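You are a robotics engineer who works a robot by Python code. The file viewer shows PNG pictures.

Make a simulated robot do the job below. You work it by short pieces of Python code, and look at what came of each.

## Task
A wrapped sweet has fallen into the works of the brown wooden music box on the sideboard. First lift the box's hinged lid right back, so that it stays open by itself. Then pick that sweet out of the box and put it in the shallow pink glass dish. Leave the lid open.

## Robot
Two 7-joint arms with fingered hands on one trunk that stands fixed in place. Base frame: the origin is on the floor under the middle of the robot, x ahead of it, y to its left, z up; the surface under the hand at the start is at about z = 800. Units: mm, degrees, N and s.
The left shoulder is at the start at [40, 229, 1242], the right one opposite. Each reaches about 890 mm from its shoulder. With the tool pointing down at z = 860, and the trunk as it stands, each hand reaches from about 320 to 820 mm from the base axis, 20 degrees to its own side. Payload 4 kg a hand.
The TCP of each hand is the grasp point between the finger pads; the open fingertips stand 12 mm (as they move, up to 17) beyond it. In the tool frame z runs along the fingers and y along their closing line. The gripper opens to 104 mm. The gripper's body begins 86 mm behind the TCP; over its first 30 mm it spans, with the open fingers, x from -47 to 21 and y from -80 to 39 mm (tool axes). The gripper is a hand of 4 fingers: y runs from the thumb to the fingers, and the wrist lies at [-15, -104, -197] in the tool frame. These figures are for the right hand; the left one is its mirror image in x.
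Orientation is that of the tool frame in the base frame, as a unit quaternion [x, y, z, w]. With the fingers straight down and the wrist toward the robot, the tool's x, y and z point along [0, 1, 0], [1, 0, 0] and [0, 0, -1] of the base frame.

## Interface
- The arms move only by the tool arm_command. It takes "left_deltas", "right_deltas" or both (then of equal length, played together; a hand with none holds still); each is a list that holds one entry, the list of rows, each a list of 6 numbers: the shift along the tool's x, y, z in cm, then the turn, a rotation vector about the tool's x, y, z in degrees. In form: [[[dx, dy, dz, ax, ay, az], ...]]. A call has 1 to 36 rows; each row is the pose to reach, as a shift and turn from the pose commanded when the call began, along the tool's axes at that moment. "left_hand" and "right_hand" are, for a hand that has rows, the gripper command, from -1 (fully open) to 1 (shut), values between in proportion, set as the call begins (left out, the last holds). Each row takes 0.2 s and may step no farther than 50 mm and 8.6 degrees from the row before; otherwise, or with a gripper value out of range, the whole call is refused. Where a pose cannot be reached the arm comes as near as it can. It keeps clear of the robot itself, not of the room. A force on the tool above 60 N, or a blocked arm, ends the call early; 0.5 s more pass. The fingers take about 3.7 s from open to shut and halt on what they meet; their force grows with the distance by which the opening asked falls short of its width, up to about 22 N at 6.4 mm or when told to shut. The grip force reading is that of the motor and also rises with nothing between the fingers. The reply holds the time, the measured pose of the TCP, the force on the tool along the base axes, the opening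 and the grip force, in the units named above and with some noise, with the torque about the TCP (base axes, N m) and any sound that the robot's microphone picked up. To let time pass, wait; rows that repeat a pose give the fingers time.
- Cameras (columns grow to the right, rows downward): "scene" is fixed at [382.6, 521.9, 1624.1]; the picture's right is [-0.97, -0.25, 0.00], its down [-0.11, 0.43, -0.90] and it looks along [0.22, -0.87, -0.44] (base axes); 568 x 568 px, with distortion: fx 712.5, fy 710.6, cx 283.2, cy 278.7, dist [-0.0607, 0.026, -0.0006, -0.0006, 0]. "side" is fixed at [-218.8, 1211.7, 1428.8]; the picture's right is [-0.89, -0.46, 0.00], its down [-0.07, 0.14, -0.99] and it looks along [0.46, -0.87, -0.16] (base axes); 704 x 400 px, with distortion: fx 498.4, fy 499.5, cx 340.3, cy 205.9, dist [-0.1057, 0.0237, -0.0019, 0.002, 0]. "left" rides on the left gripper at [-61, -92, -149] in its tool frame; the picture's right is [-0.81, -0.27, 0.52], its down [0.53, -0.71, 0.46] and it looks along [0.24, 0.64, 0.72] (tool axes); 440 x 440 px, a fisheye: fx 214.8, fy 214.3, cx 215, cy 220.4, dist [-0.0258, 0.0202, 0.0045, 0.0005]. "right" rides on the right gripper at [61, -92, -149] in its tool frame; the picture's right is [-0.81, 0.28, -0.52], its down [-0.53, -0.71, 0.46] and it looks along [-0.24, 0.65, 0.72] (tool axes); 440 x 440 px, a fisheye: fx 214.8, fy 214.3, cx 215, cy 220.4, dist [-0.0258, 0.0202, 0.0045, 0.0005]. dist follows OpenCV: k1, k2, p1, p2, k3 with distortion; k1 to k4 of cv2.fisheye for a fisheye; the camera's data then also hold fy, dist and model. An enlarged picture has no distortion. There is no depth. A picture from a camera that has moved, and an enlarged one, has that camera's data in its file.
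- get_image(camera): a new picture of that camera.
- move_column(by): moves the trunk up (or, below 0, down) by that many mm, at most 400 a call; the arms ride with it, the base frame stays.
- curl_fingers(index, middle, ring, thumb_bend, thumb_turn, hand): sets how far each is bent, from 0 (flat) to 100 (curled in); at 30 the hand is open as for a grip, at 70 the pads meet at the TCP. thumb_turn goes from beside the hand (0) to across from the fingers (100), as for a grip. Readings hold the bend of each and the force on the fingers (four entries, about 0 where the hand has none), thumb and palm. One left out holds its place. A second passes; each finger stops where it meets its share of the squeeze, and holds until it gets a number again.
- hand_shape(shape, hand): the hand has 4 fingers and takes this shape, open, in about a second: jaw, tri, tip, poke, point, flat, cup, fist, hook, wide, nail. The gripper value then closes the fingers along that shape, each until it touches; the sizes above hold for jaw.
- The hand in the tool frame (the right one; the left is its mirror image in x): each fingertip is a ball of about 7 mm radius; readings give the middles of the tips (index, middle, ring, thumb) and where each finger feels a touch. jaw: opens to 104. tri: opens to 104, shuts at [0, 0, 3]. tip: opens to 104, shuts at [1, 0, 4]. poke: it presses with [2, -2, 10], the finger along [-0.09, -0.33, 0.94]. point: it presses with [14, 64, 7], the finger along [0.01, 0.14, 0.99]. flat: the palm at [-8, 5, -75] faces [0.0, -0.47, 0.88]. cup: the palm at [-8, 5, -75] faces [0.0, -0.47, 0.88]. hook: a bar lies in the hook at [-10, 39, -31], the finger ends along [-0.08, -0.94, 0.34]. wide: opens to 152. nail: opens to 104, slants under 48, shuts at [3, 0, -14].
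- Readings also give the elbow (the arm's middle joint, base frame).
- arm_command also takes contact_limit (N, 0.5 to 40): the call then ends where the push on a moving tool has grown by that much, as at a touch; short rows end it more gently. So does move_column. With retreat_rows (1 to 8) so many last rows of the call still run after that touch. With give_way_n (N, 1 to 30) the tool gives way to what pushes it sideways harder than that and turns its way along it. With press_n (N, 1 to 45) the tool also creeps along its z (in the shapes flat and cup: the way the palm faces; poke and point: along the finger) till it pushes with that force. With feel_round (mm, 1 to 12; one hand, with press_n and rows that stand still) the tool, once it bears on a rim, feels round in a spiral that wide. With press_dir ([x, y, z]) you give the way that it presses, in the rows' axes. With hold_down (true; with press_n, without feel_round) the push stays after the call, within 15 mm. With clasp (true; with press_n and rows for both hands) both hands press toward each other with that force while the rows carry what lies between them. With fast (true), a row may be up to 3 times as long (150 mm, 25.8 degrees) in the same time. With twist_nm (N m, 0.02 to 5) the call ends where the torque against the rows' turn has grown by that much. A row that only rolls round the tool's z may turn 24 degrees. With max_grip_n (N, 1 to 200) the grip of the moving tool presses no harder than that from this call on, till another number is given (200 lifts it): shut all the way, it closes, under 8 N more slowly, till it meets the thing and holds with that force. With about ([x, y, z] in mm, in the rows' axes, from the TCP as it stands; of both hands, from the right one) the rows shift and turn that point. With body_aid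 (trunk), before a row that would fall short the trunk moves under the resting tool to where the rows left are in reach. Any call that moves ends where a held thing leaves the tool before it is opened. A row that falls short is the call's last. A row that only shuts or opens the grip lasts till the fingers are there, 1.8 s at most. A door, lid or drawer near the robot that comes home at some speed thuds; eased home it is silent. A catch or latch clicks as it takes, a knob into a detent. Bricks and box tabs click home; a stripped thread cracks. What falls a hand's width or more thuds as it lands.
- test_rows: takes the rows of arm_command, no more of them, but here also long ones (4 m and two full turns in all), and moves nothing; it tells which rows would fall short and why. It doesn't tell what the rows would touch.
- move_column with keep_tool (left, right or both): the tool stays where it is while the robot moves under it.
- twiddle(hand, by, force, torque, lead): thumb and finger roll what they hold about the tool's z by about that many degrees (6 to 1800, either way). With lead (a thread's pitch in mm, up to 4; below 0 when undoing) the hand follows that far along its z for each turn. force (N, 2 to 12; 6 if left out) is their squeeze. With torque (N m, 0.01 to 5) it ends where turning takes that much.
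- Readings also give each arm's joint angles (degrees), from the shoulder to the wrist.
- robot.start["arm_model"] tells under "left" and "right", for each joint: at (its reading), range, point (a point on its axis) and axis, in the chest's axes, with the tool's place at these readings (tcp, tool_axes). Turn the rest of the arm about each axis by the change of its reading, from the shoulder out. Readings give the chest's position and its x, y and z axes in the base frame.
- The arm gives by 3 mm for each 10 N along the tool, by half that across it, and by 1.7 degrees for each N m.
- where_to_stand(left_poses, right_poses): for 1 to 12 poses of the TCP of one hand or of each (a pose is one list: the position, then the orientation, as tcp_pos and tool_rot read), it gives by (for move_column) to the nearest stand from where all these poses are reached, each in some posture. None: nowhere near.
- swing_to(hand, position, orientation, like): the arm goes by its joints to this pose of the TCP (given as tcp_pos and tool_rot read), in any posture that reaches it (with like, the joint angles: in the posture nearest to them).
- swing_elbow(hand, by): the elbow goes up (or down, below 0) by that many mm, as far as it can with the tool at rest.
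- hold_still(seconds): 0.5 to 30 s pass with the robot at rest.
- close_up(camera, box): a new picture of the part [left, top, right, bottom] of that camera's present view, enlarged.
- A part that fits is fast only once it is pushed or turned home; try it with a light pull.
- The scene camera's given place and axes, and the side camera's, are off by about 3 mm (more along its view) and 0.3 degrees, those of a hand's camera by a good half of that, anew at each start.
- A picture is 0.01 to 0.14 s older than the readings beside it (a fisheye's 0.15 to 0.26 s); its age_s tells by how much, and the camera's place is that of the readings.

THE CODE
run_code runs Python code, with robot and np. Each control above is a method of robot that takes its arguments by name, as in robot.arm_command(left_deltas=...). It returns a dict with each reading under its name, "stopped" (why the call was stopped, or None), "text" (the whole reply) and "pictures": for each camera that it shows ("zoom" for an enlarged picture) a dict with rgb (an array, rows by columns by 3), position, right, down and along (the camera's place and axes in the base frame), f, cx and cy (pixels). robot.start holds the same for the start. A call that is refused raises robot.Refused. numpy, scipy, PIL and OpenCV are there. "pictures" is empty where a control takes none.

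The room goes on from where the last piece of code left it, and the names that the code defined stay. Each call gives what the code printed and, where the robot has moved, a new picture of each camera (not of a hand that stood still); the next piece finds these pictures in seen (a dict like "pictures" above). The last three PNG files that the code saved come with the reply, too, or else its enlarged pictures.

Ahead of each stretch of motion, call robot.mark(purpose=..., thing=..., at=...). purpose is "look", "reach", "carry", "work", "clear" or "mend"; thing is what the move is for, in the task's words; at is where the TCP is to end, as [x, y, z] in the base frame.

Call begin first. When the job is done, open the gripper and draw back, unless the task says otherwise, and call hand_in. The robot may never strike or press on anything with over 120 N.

Request:
begin()

```text
The code runs in /workdir/runs/start0.
time: 0.0
left_tcp_pos: [517.5, 75.0, 1435.0]
left_tool_rot: [0.707, 0.708, -0.001, 0.0]
left_ft_force: [0.2, -0.8, 0.5]
left_moment: [-0.04, 0.02, 0.01]
left_width: 103.5
left_grip_force: 0.1
left_shape: jaw
left_bend: [30.0, 30.0, 30.0, 30.0, 97.0]
left_finger forces: [0.0, 0.0, 0.1, 0.0, 0.0, 0.0]
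left_fingertips: [[-6.4, 58.4, 2.9], [11.0, 58.2, 4.4], [28.3, 60.3, 0.8], [-0.4, -58.4, 2.4]]
left_joint angles: [134.8, 23.3, -84.9, 80.4, 95.0, -98.9, 57.8]
left_elbow: [270.5, 339.3, 1475.0]
right_tcp_pos: [514.0, -400.5, 1448.7]
right_tool_rot: [0.707, 0.707, 0.001, 0.0]
right_ft_force: [-0.8, -0.9, -0.2]
right_moment: [0.01, -0.02, 0.04]
right_width: 103.7
right_grip_force: 0.0
right_shape: jaw
right_bend: [30.0, 30.0, 30.0, 30.0, 97.0]
right_finger forces: [0.0, 0.0, 0.1, 0.0, 0.0, 0.0]
right_fingertips: [[6.1, 57.2, 3.6], [-10.6, 59.0, 3.6], [-28.2, 59.4, -0.1], [0.3, -58.7, 2.2]]
right_joint angles: [-12.2, 134.5, 38.7, 73.8, 121.9, -80.0, 12.9]
right_elbow: [118.7, -461.1, 1487.1]
trunk travel left (down, up): [-447.0, 60.0]
chest position: [17.2, 0.4, 1246.7]
chest axes: [[0.9999, 0.0002, -0.0135], [-0.0002, 1.0, 0.0], [0.0135, 0.0, 0.9999]]
at 0 s; pictures: scene, right, left, side
```

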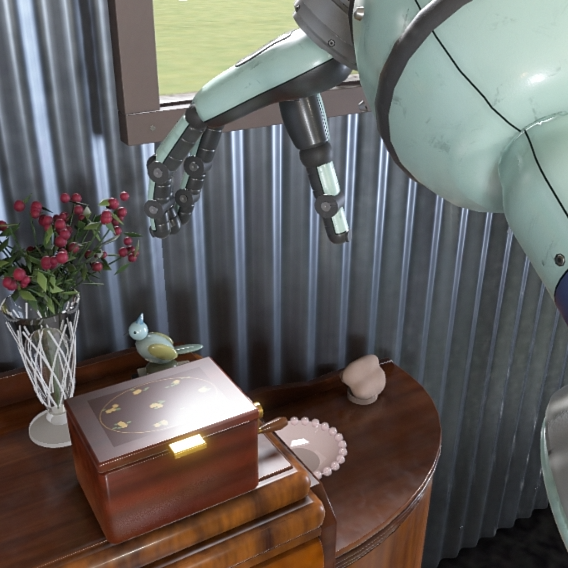

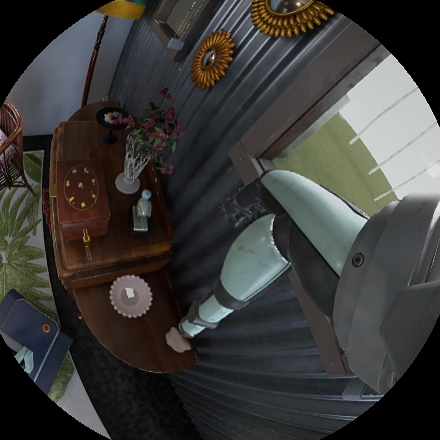

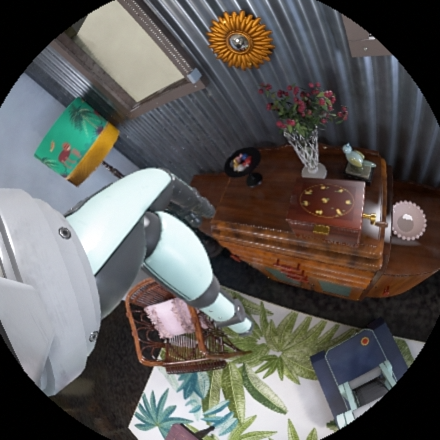

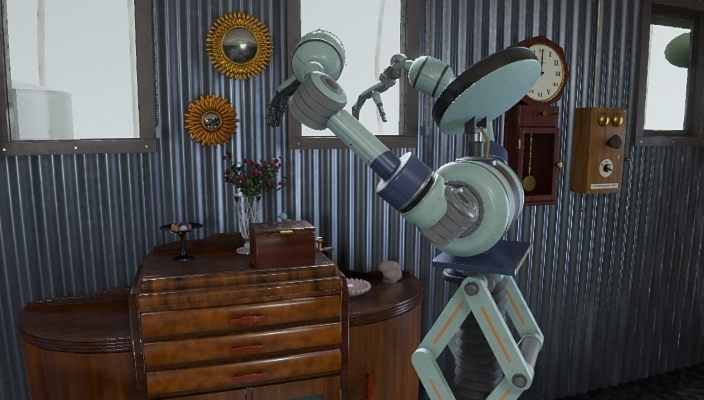

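```python
import json
from PIL import Image
print({k:v for k,v in robot.start.items() if k not in ('pictures','text')})
for k,p in robot.start['pictures'].items():
    print(k,{a:b for a,b in p.items() if a!='rgb'})
z1=robot.close_up(camera='scene',box=[40,320,290,568]); 
print({a:b for a,b in z1['pictures']['zoom'].items() if a!='rgb'}, z1['pictures']['zoom']['rgb'].shape)
z2=robot.close_up(camera='side',box=[225,190,385,310])
z3=robot.close_up(camera='left',box=[280,140,440,280])
```

```text
{'stopped': None, 'time': 0.0, 'left_tcp_pos': [517.5, 75.0, 1435.0], 'left_tool_rot': [0.707, 0.708, -0.001, 0.0], 'left_ft_force': [0.2, -0.8, 0.5], 'left_moment': [-0.04, 0.02, 0.01], 'left_width': 103.5, 'left_grip_force': 0.1, 'left_shape': 'jaw', 'left_bend': [30.0, 30.0, 30.0, 30.0, 97.0], 'left_finger forces': [0.0, 0.0, 0.1, 0.0, 0.0, 0.0], 'left_fingertips': [[-6.4, 58.4, 2.9], [11.0, 58.2, 4.4], [28.3, 60.3, 0.8], [-0.4, -58.4, 2.4]], 'left_joint angles': [134.8, 23.3, -84.9, 80.4, 95.0, -98.9, 57.8], 'left_elbow': [270.5, 339.3, 1475.0], 'right_tcp_pos': [514.0, -400.5, 1448.7], 'right_tool_rot': [0.707, 0.707, 0.001, 0.0], 'right_ft_force': [-0.8, -0.9, -0.2], 'right_moment': [0.01, -0.02, 0.04], 'right_width': 103.7, 'right_grip_force': 0.0, 'right_shape': 'jaw', 'right_bend': [30.0, 30.0, 30.0, 30.0, 97.0], 'right_finger forces': [0.0, 0.0, 0.1, 0.0, 0.0, 0.0], 'right_fingertips': [[6.1, 57.2, 3.6], [-10.6, 59.0, 3.6], [-28.2, 59.4, -0.1], [0.3, -58.7, 2.2]], 'right_joint angles': [-12.2, 134.5, 38.7, 73.8, 121.9, -80.0, 12.9], 'right_elbow': [118.7, -461.1, 1487.1], 'trunk travel left (down, up)': [-447.0, 60.0], 'chest position': [17.2, 0.4, 1246.7], 'chest axes': [[0.9999, 0.0002, -0.0135], [-0.0002, 1.0, 0.0], [0.0135, 0.0, 0.9999]], 'arm_model': {'left': {'at':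 [134.82, 23.33, -84.88, 80.41, 95.03, -98.95, 57.8], 'range': [[-66.0, 170.0], [-23.0, 147.0], [-147.0, 147.0], [2.0, 144.0], [-164.0, 164.0], [-115.0, 115.0], [-172.0, 172.0]], 'point': [[23.3, 157.9, -4.3], [23.3, 228.9, -4.3], [89.7, 269.9, 63.5], [251.1, 337.6, 232.2], [301.2, 269.7, 295.4], [369.1, 90.4, 391.7], [403.4, 90.5, 348.7]], 'axis': [[0.0, -1.0, 0.0], [-0.7144, 0.0, 0.6997], [-0.6425, -0.3961, -0.656], [0.7363, -0.0819, -0.6717], [-0.3163, 0.8358, -0.4487], [-0.6605, -0.5336, -0.5283], [-0.6235, -0.0023, 0.7818]], 'slides': [False, False, False, False, False, False, False], 'tcp': [478.9, 75.9, 197.3], 'tool_axes': [[-0.0021, 1.0, 0.0014], [0.9996, 0.002, 0.0274], [0.0274, 0.0014, -0.9996]]}, 'right': {'at': [-12.2, 134.49, 38.72, 73.83, 121.85, -80.02, 12.92], 'range': [[-66.0, 170.0], [-23.0, 147.0], [-147.0, 147.0], [2.0, 144.0], [-164.0, 164.0], [-115.0, 115.0], [-172.0, 172.0]], 'point': [[23.3, -157.9, -4.3], [23.3, -228.9, -4.3], [37.6, -302.6, 66.7], [97.1, -461.3, 240.9], [180.5, -463.4, 305.3], [364.6, -415.7, 404.6], [398.9, -415.7, 361.6]], 'axis': [[0.0, -1.0, 0.0], [-0.9802, 0.0, 0.1981], [0.1388, -0.7134, 0.6869], [-0.5028, 0.5468, 0.6695], [0.8581, 0.2223, 0.4629], [0.1768, -0.9742, 0.1401], [0.6235, 0.0007, -0.7818]], 'slides': [False, False, False, False, False, False, False], 'tcp': [474.4, -400.7, 210.3], 'tool_axes': [[-0.0021, 1.0, -0.0007], [0.9996, 0.0021, 0.0274], [0.0275, -0.0007, -0.9996]]}}}
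scene {'position': array([ 382.6,  521.9, 1624.1]), 'right': array([-0.9686, -0.2488,  0.    ]), 'down': array([-0.1095,  0.4263, -0.8979]), 'along': array([ 0.2234, -0.8697, -0.4402]), 'f': 712.5, 'cx': 283.2, 'cy': 278.7, 'fy': 710.6, 'dist': array([-0.0607,  0.026 , -0.0006, -0.0006,  0.    ]), 'model': 'radial', 'age_s': 0.108}
right {'position': array([ 421.4, -339.5, 1598.3]), 'right': array([ 0.2785, -0.8093,  0.5172]), 'down': array([-0.7122, -0.5353, -0.4542]), 'along': array([ 0.6444, -0.2418, -0.7254]), 'f': 214.8, 'cx': 215.0, 'cy': 220.4, 'fy': 214.3, 'dist': array([-0.0258,  0.0202,  0.0045,  0.0005]), 'model': 'fisheye', 'age_s': 0.23}
left {'position': array([ 426.9,   14.2, 1585.9]), 'right': array([-0.2739, -0.8092, -0.5197]), 'down': array([-0.713 ,  0.5335, -0.455 ]), 'along': array([ 0.6455,  0.246 , -0.7231]), 'f': 214.8, 'cx': 215.0, 'cy': 220.4, 'fy': 214.3, 'dist': array([-0.0258,  0.0202,  0.0045,  0.0005]), 'model': 'fisheye', 'age_s': 0.16}
side {'position': array([-218.8, 1211.7, 1428.8]), 'right': array([-0.8856, -0.4644,  0.    ]), 'down': array([-0.0743,  0.1416, -0.9871]), 'along': array([ 0.4584, -0.8742, -0.1599]), 'f': 498.4, 'cx': 340.3, 'cy': 205.9, 'fy': 499.5, 'dist': array([-0.1057,  0.0237, -0.0019,  0.002 ,  0.    ]), 'model': 'radial', 'age_s': 0.129}
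{'position': array([ 382.6,  521.9, 1624.1]), 'right': array([-0.9686, -0.2488,  0.    ]), 'down': array([-0.1095,  0.4263, -0.8979]), 'along': array([ 0.2234, -0.8697, -0.4402]), 'f': 1594.2, 'cx': 552.3, 'cy': -92.2, 'age_s': 0.108} (568, 568, 3)
at 0 s; pictures: 002_zoom.png, 003_zoom.png, 004_zoom.png
```

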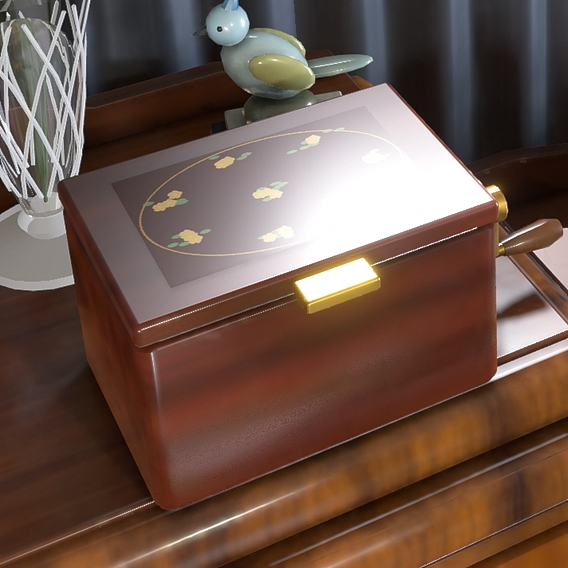

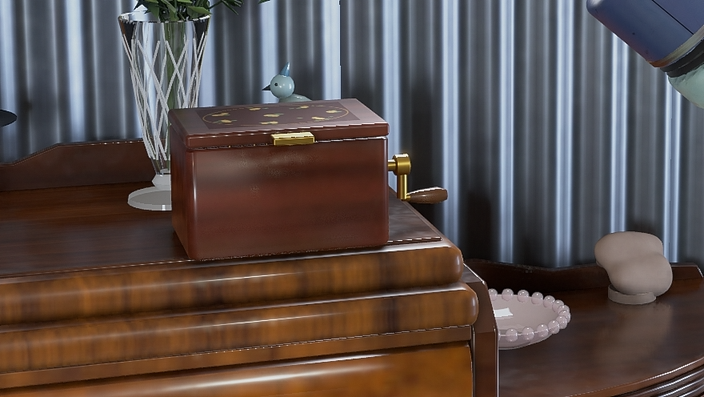

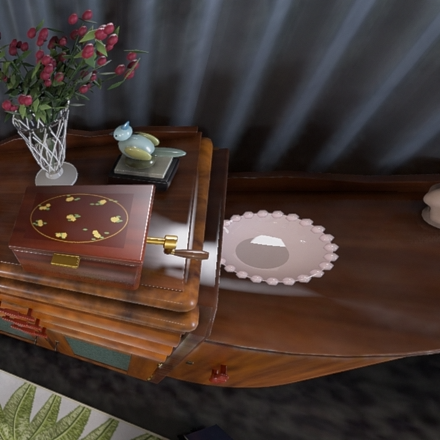

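```python
import cv2
from scipy.spatial.transform import Rotation as Rot
np.set_printoptions(precision=1,suppress=True)
def ray(p,u,v):
    fx=p['f']; fy=p.get('fy',fx)
    K=np.array([[fx,0,p['cx']],[0,fy,p['cy']],[0,0,1.]])
    pt=np.array([[[u,v]]],float)
    if 'dist' in p and p.get('model')=='fisheye':
        x,y=cv2.fisheye.undistortPoints(pt,K,np.array(p['dist'],float))[0,0]
    elif 'dist' in p:
        x,y=cv2.undistortPoints(pt,K,np.array(p['dist'],float))[0,0]
    else:
        x,y=(u-p['cx'])/fx,(v-p['cy'])/fy
    d=np.array(p['right'])*x+np.array(p['down'])*y+np.array(p['along'])
    return np.array(p['position'],float),d/np.linalg.norm(d)
def proj(p,P):
    P=np.atleast_2d(np.array(P,float))-np.array(p['position'])
    c=np.stack([P@p['right'],P@p['down'],P@p['along']],1)
    fx=p['f']; fy=p.get('fy',fx)
    K=np.array([[fx,0,p['cx']],[0,fy,p['cy']],[0,0,1.]])
    if p.get('model')=='fisheye':
        r=np.hypot(c[:,0],c[:,1]); th=np.arctan2(r,c[:,2]); k=p['dist']
        td=th*(1+k[0]*th**2+k[1]*th**4+k[2]*th**6+k[3]*th**8)
        return np.stack([fx*td*c[:,0]/r+p['cx'],fy*td*c[:,1]/r+p['cy']],1)
    D=np.array(p.get('dist',np.zeros(5)),float)
    return cv2.projectPoints(c,np.zeros(3),np.zeros(3),K,D)[0][:,0]
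def tri(*obs):
    A=np.zeros((3,3));b=np.zeros(3);rs=[]
    for p,u,v in obs:
        o,d=ray(p,u,v);M=np.eye(3)-np.outer(d,d);A+=M;b+=M@o;rs.append((o,d))
    X=np.linalg.solve(A,b)
    return X,[round(float(np.linalg.norm(np.cross(X-o,d))),1) for o,d in rs]
def onz(p,u,v,z):
    o,d=ray(p,u,v);return o+d*(z-o[2])/d[2]
def zoom(cam,box):
    return robot.close_up(camera=cam,box=box)['pictures']['zoom']
def save(p,name,scale=1.6,pts=None,lines=None):
    im=cv2.resize(np.array(p['rgb']).astype(np.uint8),None,fx=scale,fy=scale,interpolation=cv2.INTER_CUBIC)
    if pts is not None:
        for q in proj(p,pts):
            cv2.circle(im,(int((q[0]+.5)*scale),int((q[1]+.5)*scale)),2,(0,255,0),-1)
    if lines is not None:
        for a,b in lines:
            qs=proj(p,np.linspace(a,b,10))
            cv2.polylines(im,[((qs+.5)*scale).astype(np.int32)],False,(0,255,0),1)
    Image.fromarray(im).save(name)
S1=z1['pictures']['zoom'];D1=z2['pictures']['zoom'];L1=z3['pictures']['zoom']
R1=zoom('right',[40,140,170,270]); L2=zoom('left',[280,150,390,260]); D2=zoom('side',[235,205,345,275])
save(R1,'r1.png',2);save(L2,'l2.png',2);save(D2,'d2.png',2)
for n,obs in dict(FL=[(S1,139,324),(D1,187,138)],FR=[(S1,498,202),(D1,389,124)],BL=[(S1,58,181),(D1,168,108)],BR=[(S1,387,83),(D1,356,98)],FLb=[(S1,163,512),(D1,190,262)],FRb=[(S1,498,378),(D1,388,245)],tabL=[(S1,307,304),(D1,274,139)],tabR=[(S1,380,278),(D1,315,136)]).items():
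    print(n,*tri(*obs))
```

```text
FL [ 731.3  -18.9 1097.6] [1.0, 1.0]
FR [ 587.1 -154.  1100.3] [0.5, 0.5]
BL [ 826.5 -110.4 1102. ] [0.1, 0.1]
BR [ 685.2 -251.  1101.3] [0.3, 0.3]
FLb [730.6 -16.  975.3] [0.3, 0.3]
FRb [ 588.7 -153.1  976.6] [0.5, 0.5]
tabL [ 656.8  -54.7 1097. ] [0.1, 0.1]
tabR [ 628.1  -82.1 1097.5] [0.2, 0.2]
at 0 s; pictures: r1.png, l2.png, d2.png
```

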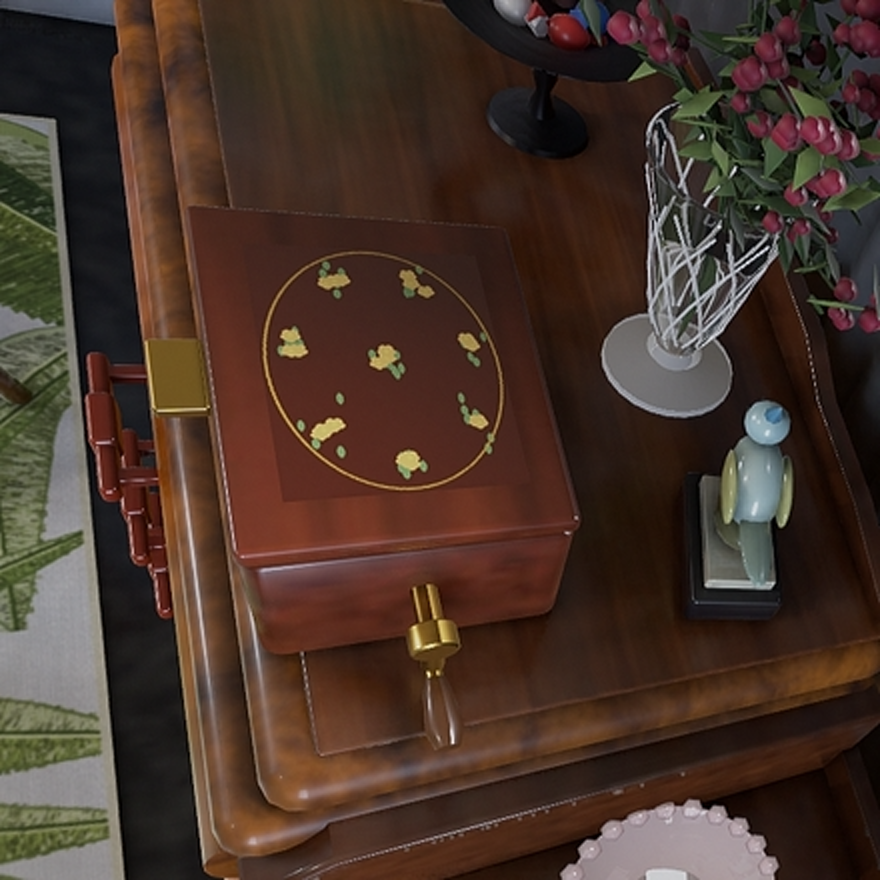

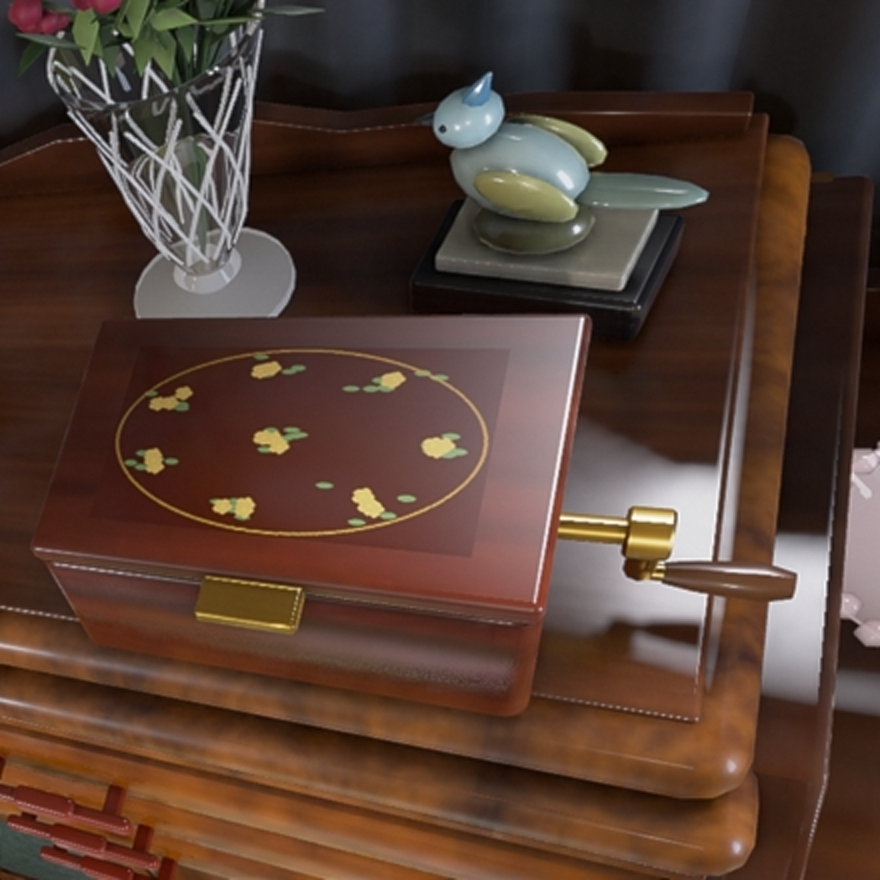

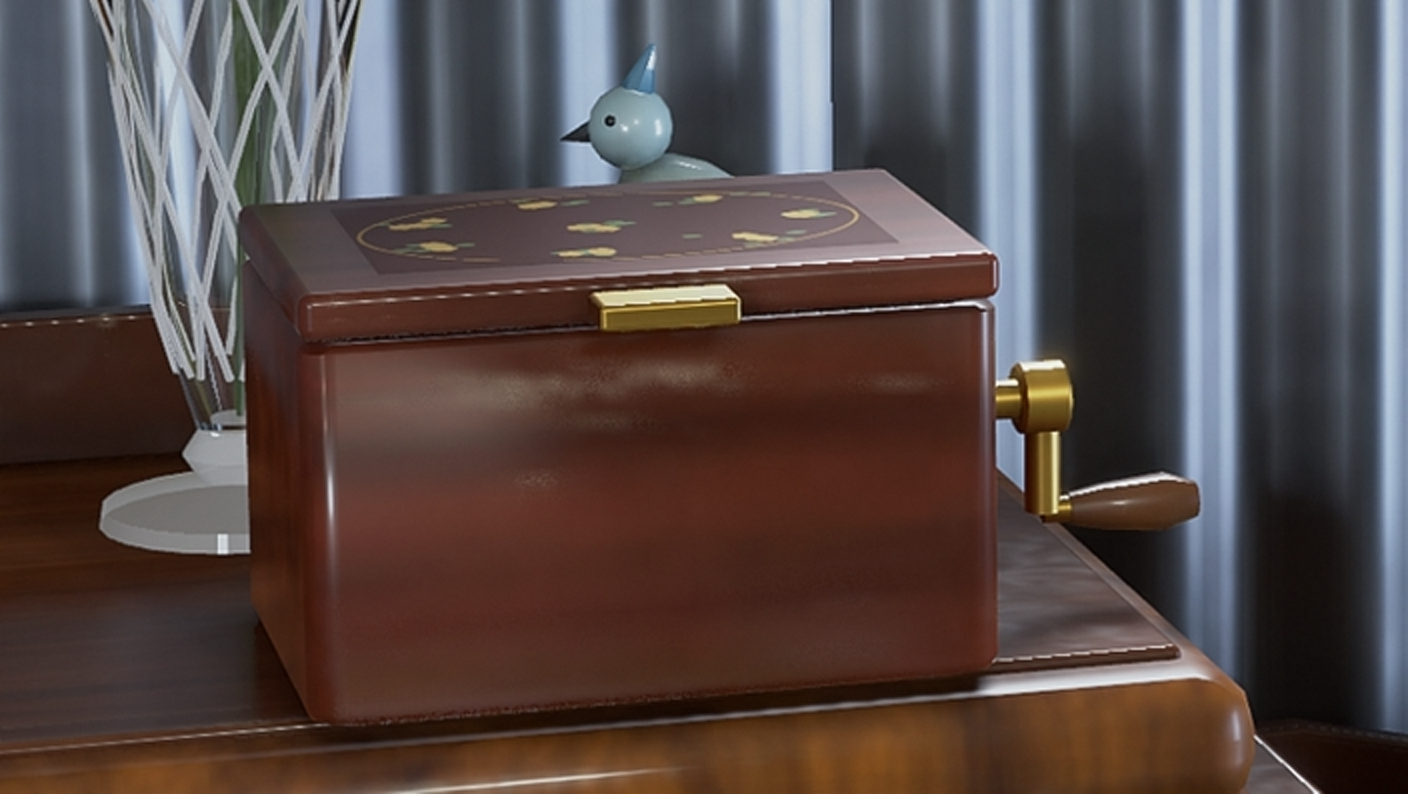

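```python
h=lambda p,u,v,s=2:(p,(u+.5)/s-.5,(v+.5)/s-.5)
pts={}
for n,obs in dict(
 FL=[(S1,138,324),h(D2,303,297),h(R1,189,207),h(L2,32,548)],
 FR=[(S1,498,202),h(D2,997,254),h(R1,237,558),h(L2,543,610)],
 BL=[(S1,58,181),h(D2,239,207),h(R1,505,228),h(L2,104,319)],
 BR=[(S1,387,83),h(D2,882,169),h(R1,579,520),h(L2,590,316)],
 ctr=[(S1,265,193),h(D2,590,228),h(R1,384,356),h(L2,270,440)],
 tabL=[(S1,307,303),h(D2,603,308),h(R1,145,340),h(L2,195,613)],
 tabR=[(S1,380,278),h(D2,740,297),h(R1,153,410),h(L2,294,627)],
 tabLb=[(S1,295,282),h(D2,590,293),h(R1,197,340),h(L2,204,576)],
 tabRb=[(S1,364,258),h(D2,725,285),h(R1,207,408),h(L2,304,587)],
 birdtop=[h(D2,652,44),h(R1,782,405),h(L2,490,72)],
 birdhead=[(S1,228,24),h(D2,630,126),h(R1,767,422),h(L2,467,118)],
 vasefoot=[h(R1,667,364),h(L2,215,288),(S1,48,245)],
 crankend=[(S1,560,228),h(D2,1197,498),h(R1,446,742),h(L2,795,584)],
 ).items():
    X,e=tri(*obs);pts[n]=X;print(n,X,e)
U=(pts['FL']-pts['FR']+pts['BL']-pts['BR']);U[2]=0;U/=np.linalg.norm(U)
W=(pts['BL']-pts['FL']+pts['BR']-pts['FR']);W[2]=0;W/=np.linalg.norm(W)
print(np.degrees(np.arctan2(U[1],U[0])),np.degrees(np.arctan2(W[1],W[0])))
R2=zoom('right',[90,255,200,365]); S2=zoom('scene',[240,340,400,500]); R3=zoom('right',[80,80,200,200])
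save(R2,'r2.png',2);save(S2,'s2.png',1.5);save(R3,'r3.png',2)
```

```text
FL [ 721.2   -4.8 1106.3] [4.5, 2.7, 3.3, 1.7]
FR [ 582.4 -144.3 1105.3] [2.9, 1.9, 3.3, 1.8]
BL [ 819.  -100.8 1105.7] [3.8, 2.7, 3.2, 1.8]
BR [ 679.4 -239.7 1105.7] [3.3, 2.3, 3.0, 1.3]
ctr [ 704.1 -116.9 1107.3] [3.9, 2.8, 3.4, 1.9]
tabL [ 651.   -45.5 1102.2] [3.6, 2.5, 3.4, 2.0]
tabR [ 623.5  -72.9 1102.4] [2.7, 2.1, 3.2, 2.2]
tabLb [ 663.5  -58.2 1102.8] [3.1, 2.4, 3.5, 2.5]
tabRb [ 636.8  -85.9 1102.4] [2.8, 2.3, 3.6, 2.3]
birdtop [ 798.4 -288.2 1128.2] [2.5, 1.8, 3.1]
birdhead [ 803.8 -283.8 1102.5] [4.1, 3.4, 2.9, 2.2]
vasefoot [ 891.3 -188.   985.3] [4.7, 2.6, 4.1]
crankend [ 575.  -247.  1013.2] [2.7, 3.7, 2.8, 2.6]
44.99990294861466 -44.48714342127799
at 0 s; pictures: r2.png, s2.png, r3.png
```

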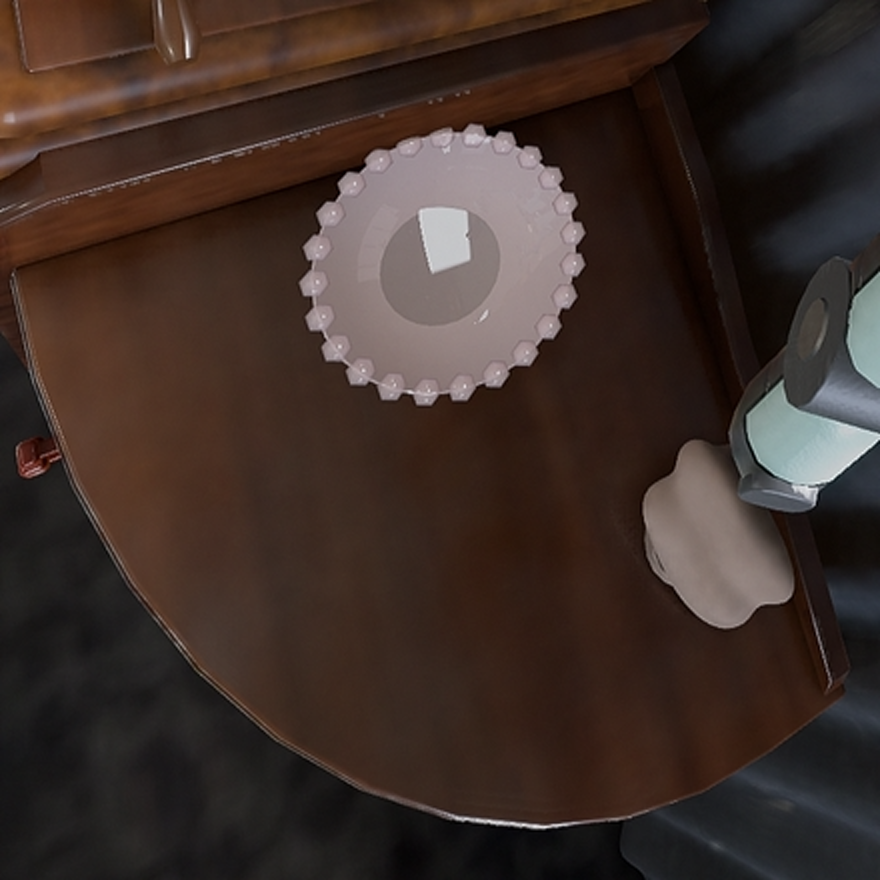

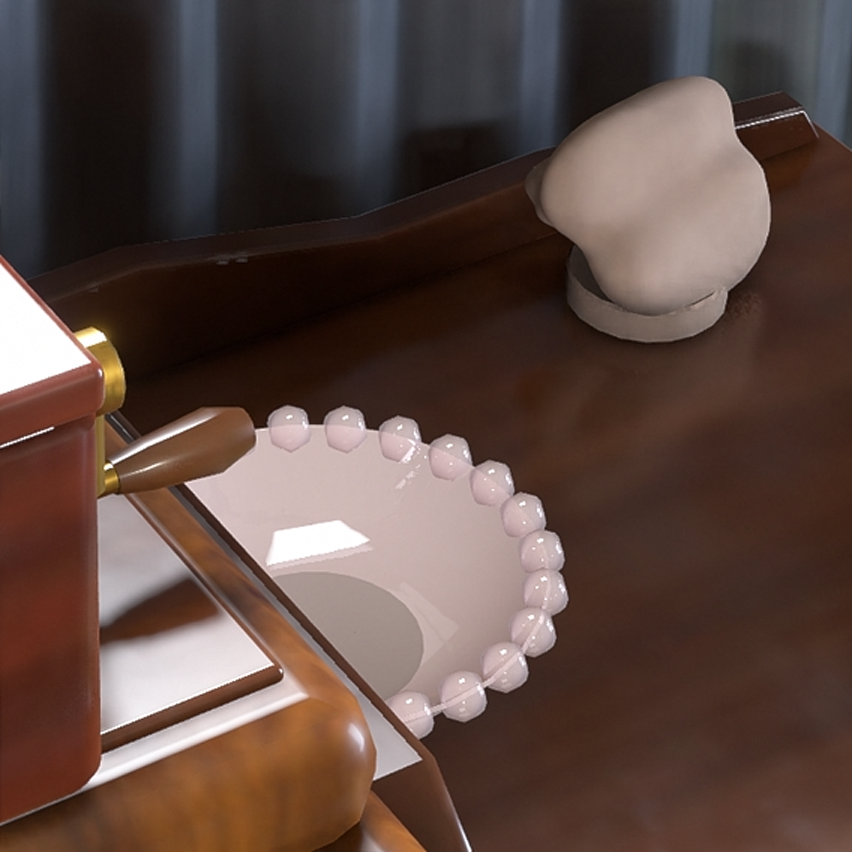

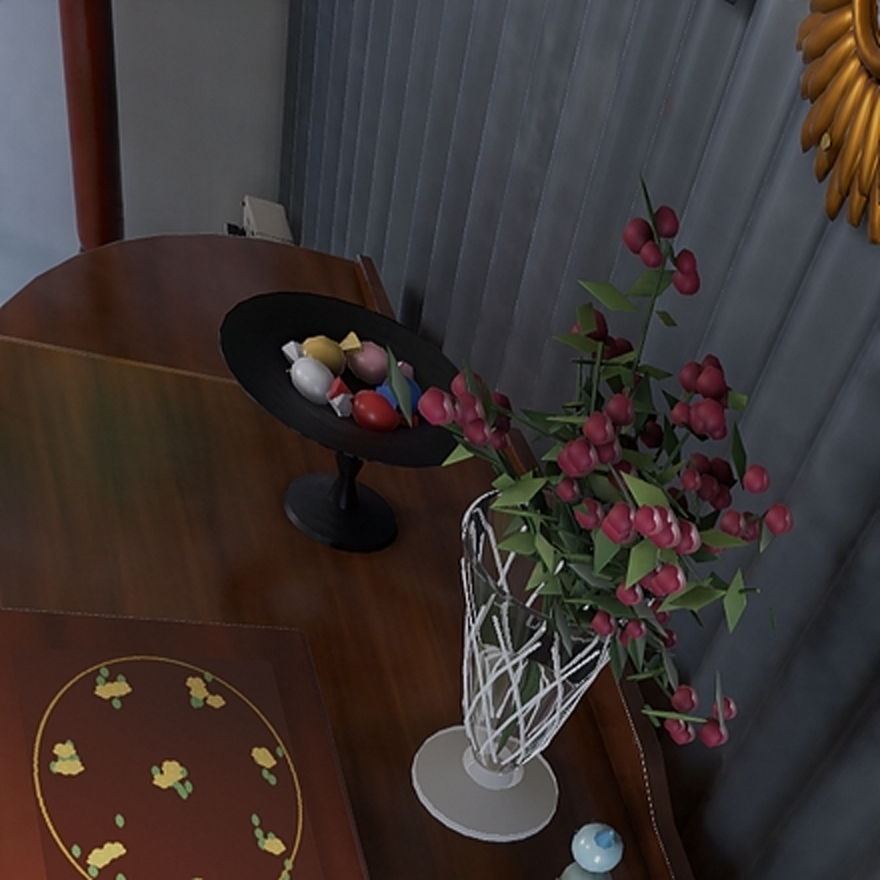

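```python
L3=zoom('left',[250,70,370,190]); S3=zoom('scene',[0,170,160,330]); D3=zoom('side',[200,140,320,210]); L4=zoom('left',[375,185,440,250])
save(L3,'l3.png',2);save(S3,'s3.png',1.5);save(L4,'l4.png',2)
```

```text
at 0 s; pictures: l3.png, s3.png, l4.png
```

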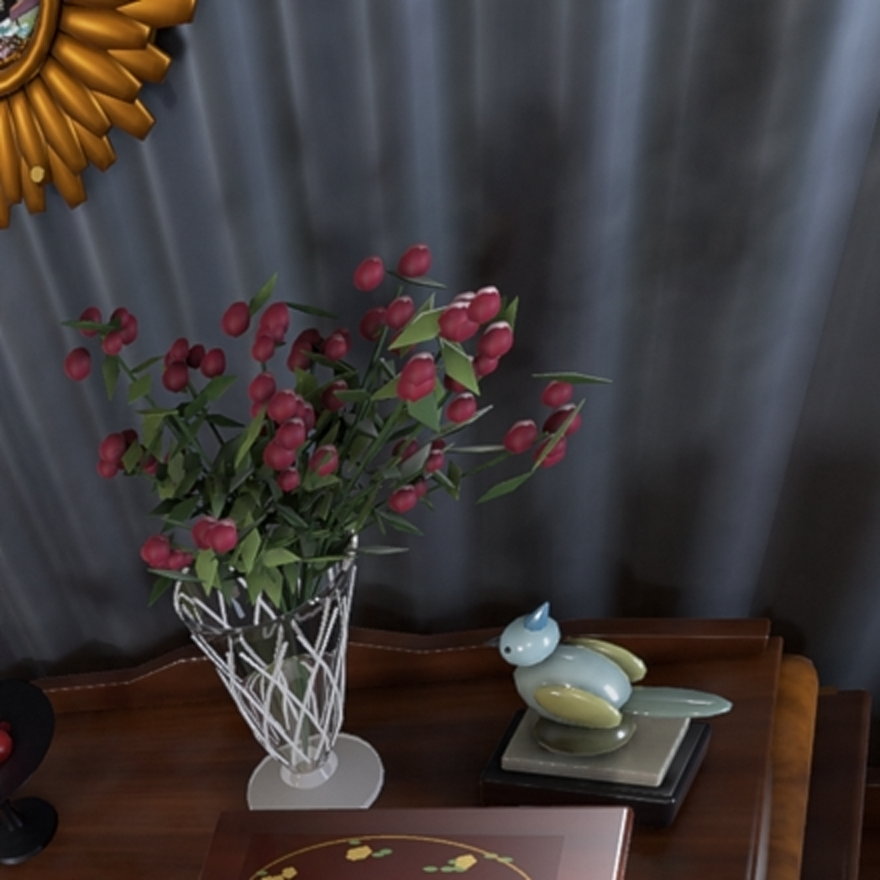

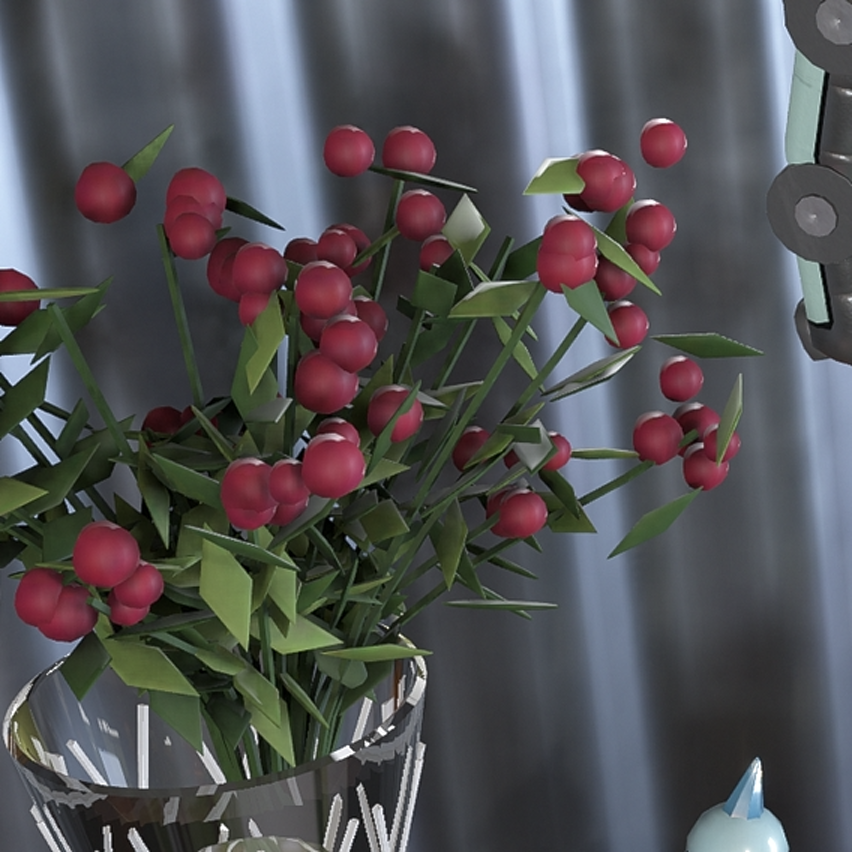

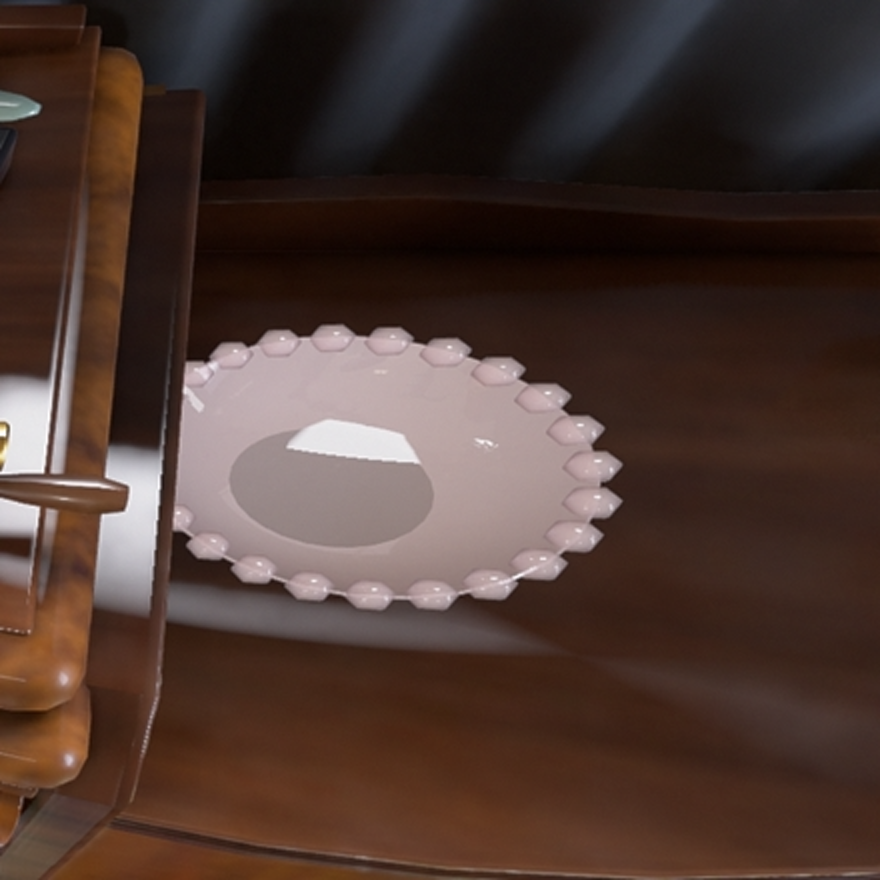

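```python
from scipy.optimize import least_squares
for p in (S1,S2,S3):p['cam']='S'
for p in (D1,D2,D3):p['cam']='D'
for p in (L1,L2,L3,L4):p['cam']='L'
for p in (R1,R2,R3):p['cam']='R'
g=lambda p,u,v:h(p,u,v,1.5)
OBS=dict(
 FL=[(S1,138,324),h(D2,303,297),h(R1,189,207),h(L2,32,548)],
 FR=[(S1,498,202),h(D2,997,254),h(R1,237,558),h(L2,543,610)],
 BL=[(S1,58,181),h(D2,239,207),h(R1,505,228),h(L2,104,319)],
 BR=[(S1,387,83),h(D2,882,169),h(R1,579,520),h(L2,590,316)],
 ctr=[(S1,265,193),h(D2,590,228),h(R1,384,356),h(L2,270,440)],
 tabL=[(S1,307,303),h(D2,603,308),h(R1,145,340),h(L2,195,613)],
 tabR=[(S1,380,278),h(D2,740,297),h(R1,153,410),h(L2,294,627)],
 tabLb=[(S1,295,282),h(D2,590,293),h(R1,197,340),h(L2,204,576)],
 tabRb=[(S1,364,258),h(D2,725,285),h(R1,207,408),h(L2,304,587)],
 tabLu=[(S1,308,314),h(D2,604,332)], tabRu=[(S1,380,288),h(D2,740,322)],
 FLb=[(S1,163,512),h(D2,322,724)],
 birdtop=[h(D2,652,44),h(R1,782,405),h(L2,490,72),g(S3,757,758)],
 birdhead=[(S1,228,24),h(D2,630,126),h(R1,767,422),h(L2,467,118)],
 crankend=[(S1,560,228),h(D2,1197,498),h(R1,446,742),h(L2,795,584)],
 topcorner=[h(R1,318,754),h(L2,698,719),g(S2,281,668),h(D2,1178,645)],
 dish=[h(R2,440,266),h(L4,331,486),g(S2,325,642)],
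 fl1=[h(L3,417,378),g(S3,567,257),h(R3,620,524)],
 fl2=[h(L3,222,536),g(S3,333,466)],
 fl3=[h(L3,156,550),g(S3,106,554)],
 fl4=[h(L3,521,437),g(S3,657,437)],
 fl5=[h(L3,403,499),g(S3,520,513)],
 fl6=[h(L3,484,303),g(S3,663,142)],
 fl7=[h(L3,279,455),g(S3,325,382)],
 fl8=[h(L3,462,408),g(S3,625,324)],
 fl9=[h(L3,414,261),g(S3,409,151),h(R3,779,519)],
 fl10=[h(L3,369,274),g(S3,349,151),h(R3,756,479)],
 )
for n,o in OBS.items(): print(n,*tri(*o))
def adj(p,x):
    q=dict(p);R=Rot.from_rotvec(np.radians(x[3:]))
    q['position']=np.array(p['position'])+x[:3]
    for k in('right','down','along'):q[k]=R.apply(np.array(p[k]))
    return q
names=[n for n in OBS if n not in('fl2',)]
cams='SDLR';sig={'S':(3,.3),'D':(3,.3),'L':(1.8,.2),'R':(1.8,.2)}
def res(x):
    C={c:x[6*i:6*i+6] for i,c in enumerate(cams)};P=x[24:].reshape(-1,3);r=[]
    for c in cams:r+=list(C[c][:3]/sig[c][0])+list(C[c][3:]/sig[c][1])
    for n,X in zip(names,P):
        for p,u,v in OBS[n]:
            r+=list((proj(adj(p,C[p['cam']]),X)[0]-[u,v])/1.2)
    return np.array(r)
x0=np.r_[np.zeros(24),np.concatenate([tri(*OBS[n])[0] for n in names])]
sol=least_squares(res,x0,loss='soft_l1')
CC={c:sol.x[6*i:6*i+6] for i,c in enumerate(cams)};PP=dict(zip(names,sol.x[24:].reshape(-1,3)))
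np.set_printoptions(precision=2);print(CC,np.std(sol.fun));np.set_printoptions(precision=1)
O=(PP['FL']+PP['FR'])/2;O[2]=0
U=(PP['FL']-PP['FR']+PP['BL']-PP['BR']);U[2]=0;U/=np.linalg.norm(U);Z=np.array([0,0,1.]);W=np.cross(U,Z)
B=lambda u,w,z:O+u*U+w*W+z*Z
iB=lambda P:np.stack([(np.array(P)-O)@U,(np.array(P)-O)@W,np.array(P)@Z],-1)
print(O,U*100,W*100)
for n in names:print(n,PP[n],iB(PP[n]))
```

```text
FL [ 721.2   -4.8 1106.3] [4.5, 2.7, 3.3, 1.7]
FR [ 582.4 -144.3 1105.3] [2.9, 1.9, 3.3, 1.8]
BL [ 819.  -100.8 1105.7] [3.8, 2.7, 3.2, 1.8]
BR [ 679.4 -239.7 1105.7] [3.3, 2.3, 3.0, 1.3]
ctr [ 704.1 -116.9 1107.3] [3.9, 2.8, 3.4, 1.9]
tabL [ 651.   -45.5 1102.2] [3.6, 2.5, 3.4, 2.0]
tabR [ 623.5  -72.9 1102.4] [2.7, 2.1, 3.2, 2.2]
tabLb [ 663.5  -58.2 1102.8] [3.1, 2.4, 3.5, 2.5]
tabRb [ 636.8  -85.9 1102.4] [2.8, 2.3, 3.6, 2.3]
tabLu [ 656.9  -55.  1090.4] [0.2, 0.2]
tabRu [ 628.7  -81.6 1091.1] [0.2, 0.2]
FLb [728.1 -14.5 978.2] [1.0, 1.0]
birdtop [ 798.1 -288.4 1130. ] [4.1, 2.3, 1.8, 3.8]
birdhead [ 803.8 -283.8 1102.5] [4.1, 3.4, 2.9, 2.2]
crankend [ 575.  -247.  1013.2] [2.7, 3.7, 2.8, 2.6]
topcorner [ 552.2 -195.4  981.4] [3.2, 2.0, 2.9, 2.1]
dish [ 589.  -406.9  809.5] [3.4, 2.7, 0.7]
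fl1 [ 805.3 -232.3 1297.9] [1.4, 2.3, 3.7]
fl2 [ 819.3 -142.9 1282.3] [0.6, 0.6]
fl3 [ 871.1 -129.3 1260.7] [0.8, 0.8]
fl4 [ 815.4 -284.6 1228.6] [0.9, 0.9]
fl5 [ 828.4 -234.6 1227.8] [1.0, 1.0]
fl6 [ 784.8 -245.8 1325.7] [0.5, 0.5]
fl7 [ 848.7 -190.  1279.5] [1.0, 1.0]
fl8 [ 800.1 -246.2 1277. ] [0.9, 0.9]
fl9 [ 872.3 -278.5 1302.2] [1.4, 2.8, 3.9]
fl10 [ 878.  -260.7 1307.9] [1.1, 2.8, 3.7]
{'S': array([-0.76, -0.73, -1.8 ,  0.09,  0.2 ,  0.13]), 'D': array([-0.36, -0.19, -0.34,  0.02, -0.2 ,  0.  ]), 'L': array([-0.45,  0.66, -0.32,  0.07,  0.13, -0.08]), 'R': array([ 0.93, -0.3 ,  1.18,  0.06, -0.1 , -0.14])} 0.4268456203588962
[651.8 -73.8   0. ] [70.8 70.6  0. ] [ 70.6 -70.8   0. ]
FL [ 721.2   -4.5 1106.6] [  98.1   -0.1 1106.6]
FR [ 582.3 -143.1 1105.5] [ -98.1    0.1 1105.5]
BL [ 818.8 -100.1 1105.7] [  99.8  136.5 1105.7]
BR [ 679.5 -238.8 1105.6] [ -96.9  136.4 1105.6]
ctr [ 704.1 -116.1 1107.4] [   7.2   66.9 1107.4]
tabL [ 650.9  -44.6 1102.5] [  20.   -21.3 1102.5]
tabR [ 623.3  -71.8 1102.6] [ -18.7  -21.5 1102.6]
tabLb [ 663.2  -57.2 1103. ] [  19.8   -3.7 1103. ]
tabRb [ 636.6  -84.6 1102.5] [ -18.4   -3.1 1102.5]
tabLu [ 651.2  -45.2 1095.3] [  19.7  -20.7 1095.3]
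tabRu [ 623.6  -72.  1095.7] [ -18.7  -21.2 1095.7]
FLb [721.3  -4.6 984.6] [ 98.1   0.1 984.6]
birdtop [ 798.3 -288.6 1129.1] [ -47.8  255.6 1129.1]
birdhead [ 803.7 -283.2 1102.2] [ -40.2  255.6 1102.2]
crankend [ 574.5 -246.6 1012.5] [-176.8   67.8 1012.5]
topcorner [ 552.1 -194.   981.7] [-155.4   14.8  981.7]
dish [ 588.8 -407.4  804.5] [-280.1  191.9  804.5]
fl1 [ 807.1 -233.  1295. ] [  -2.4  222.4 1295. ]
fl3 [ 872.2 -130.  1256. ] [ 116.4  195.3 1256. ]
fl4 [ 817.5 -287.2 1223. ] [ -33.3  268.1 1223. ]
fl5 [ 830.1 -236.4 1222.7] [  11.6  241.1 1222.7]
fl6 [ 786.7 -248.2 1320.7] [ -27.5  218.7 1320.7]
fl7 [ 850.3 -191.2 1274.9] [  57.7  223.3 1274.9]
fl8 [ 801.9 -248.2 1272. ] [ -16.8  229.5 1272. ]
fl9 [ 874.5 -279.6 1299.3] [  12.5  303.  1299.3]
fl10 [ 880.2 -261.7 1305. ] [  29.2  294.4 1305. ]
at 0 s; pictures: none, as the robot has not moved
```

```python
from scipy.spatial.transform import Slerp
last=robot.start
def cur(side='right'):
    return np.array(last[side+'_tcp_pos']),Rot.from_quat(last[side+'_tool_rot'])
def to_rows(poses,base=None):
    p0,R0=base or cur()
    return [list(map(float,np.r_[R0.inv().apply(p-p0)/10,np.degrees((R0.inv()*R).as_rotvec())])) for p,R in poses]
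def show(r,side='right'):
    print('stopped',r['stopped'],'t',r['time'])
    for k,v in r.items():
        if k.startswith(side) or k.startswith('chest p') or k.startswith('trunk') or 'sound' in k: print(' ',k,v)
    print('  box frame',iB(r[side+'_tcp_pos']))
# rotation about U that tips W downward
rotU=lambda a:Rot.from_rotvec(U*np.radians(a))
print(rotU(30).apply(W),rotU(30).apply(Z))
H=B(0,136,1094)
def lidpt(u,w,z,th): return H+rotU(th).apply(B(u,w,z)-H)
def handR(psi,phi):
    z=np.cos(np.radians(psi))*W+np.sin(np.radians(psi))*U
    return rotU(phi)*Rot.from_matrix(np.stack([np.cross(Z,z),Z,z],1))
def lidpose(th,psi,dl,w=-11.5,zt=1088,u=0,thumb=(0,-18,3)):
    R=handR(psi,th+dl);return lidpt(u,w,zt,th)-R.apply(thumb),R
def handpts(yo=18):
    P=[]
    for xt,xk in((6,12),(-11,-11),(-28,-35)):
        ch=np.array([[xk,25,-76],[xt*.5+xk*.5,33+yo*.5,-35],[xt*.75+xk*.25,18+yo*.8,-12],[xt,yo,4]])
        for a,b in zip(ch[:-1],ch[1:]):P+=list(np.linspace(a,b,5))
    return np.array(P)
FLW=np.array([PP[n] for n in names if n.startswith('fl')]+[[819,-143,1280]])
for psi in(30,45):
  for th,dl in((100,-20),(100,-30),(110,-20),(110,-30),(110,-40)):
    p,R=lidpose(th,psi,dl,w=-6);P=p+R.apply(handpts())
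    D=np.linalg.norm(P[:,None]-FLW[None],axis=2)
    wr=p+R.apply([-15,-104,-197])
    print(psi,th,dl,'min centre dist',D.min().round(0),'max w',iB(P)[:,1].max().round(0),'wrist',wr,np.linalg.norm(wr-[40,-229,1242]).round(0))
poses=[lidpose(th,40,20-50*th/110) for th in(0,15,30,45,60,75,90,100,110)]
p,R=poses[0];poses=[(p-R.apply([0,0,45]),R)]+poses
print(robot.test_rows(right_deltas=[to_rows(poses)])['text'])
HS=zoom('scene',[130,0,390,260]);save(HS,'hs.png',1.5,pts=cur('left')[0]+cur('left')[1].apply(np.r_[handpts(59)*[-1,1,1],[[0,-58,2],[0,-58,-50],[0,0,0],[0,0,-86]]]))
```

```text
[ 0.6 -0.6 -0.5] [ 0.4 -0.4  0.9]
30 100 -20 min centre dist 22.0 max w 211.0 wrist [ 600.9 -182.8 1383.1] 580.0
30 100 -30 min centre dist 26.0 max w 205.0 wrist [ 583.9 -165.8 1361.2] 560.0
30 110 -20 min centre dist 7.0 max w 239.0 wrist [ 637.3 -219.4 1395.2] 617.0
30 110 -30 min centre dist 8.0 max w 235.0 wrist [ 618.  -199.9 1377.7] 594.0
30 110 -40 min centre dist 10.0 max w 229.0 wrist [ 601.  -182.9 1355.8] 574.0
45 100 -20 min centre dist 23.0 max w 213.0 wrist [ 577.5 -214.6 1348.8] 548.0
45 100 -30 min centre dist 29.0 max w 210.0 wrist [ 564.7 -201.8 1328.4] 532.0
45 110 -20 min centre dist 12.0 max w 239.0 wrist [ 609.7 -246.9 1360.3] 582.0
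45 110 -30 min centre dist 4.0 max w 237.0 wrist [ 594.6 -231.8 1343.4] 564.0
45 110 -40 min centre dist 8.0 max w 234.0 wrist [ 581.8 -218.9 1323. ] 548.0
right hand would fall short: row 1, 2, 3, 4, 5, 6, 7, 10 (row 1: joint 1, 2 at its end (1 is at the shoulder); short by 96.0 mm and 16.0 degrees; another posture of the arm reaches the last pose; with body_aid the robot looks for a place from which the rows are in reach)
right fingertips at the last pose, as now bent (base frame): [[832.0, -251.0, 1250.0], [826.0, -262.0, 1239.0], [816.0, -274.0, 1231.0], [747.0, -173.0, 1226.0]]
at 0 s; pictures: scene, side, hs.png
```

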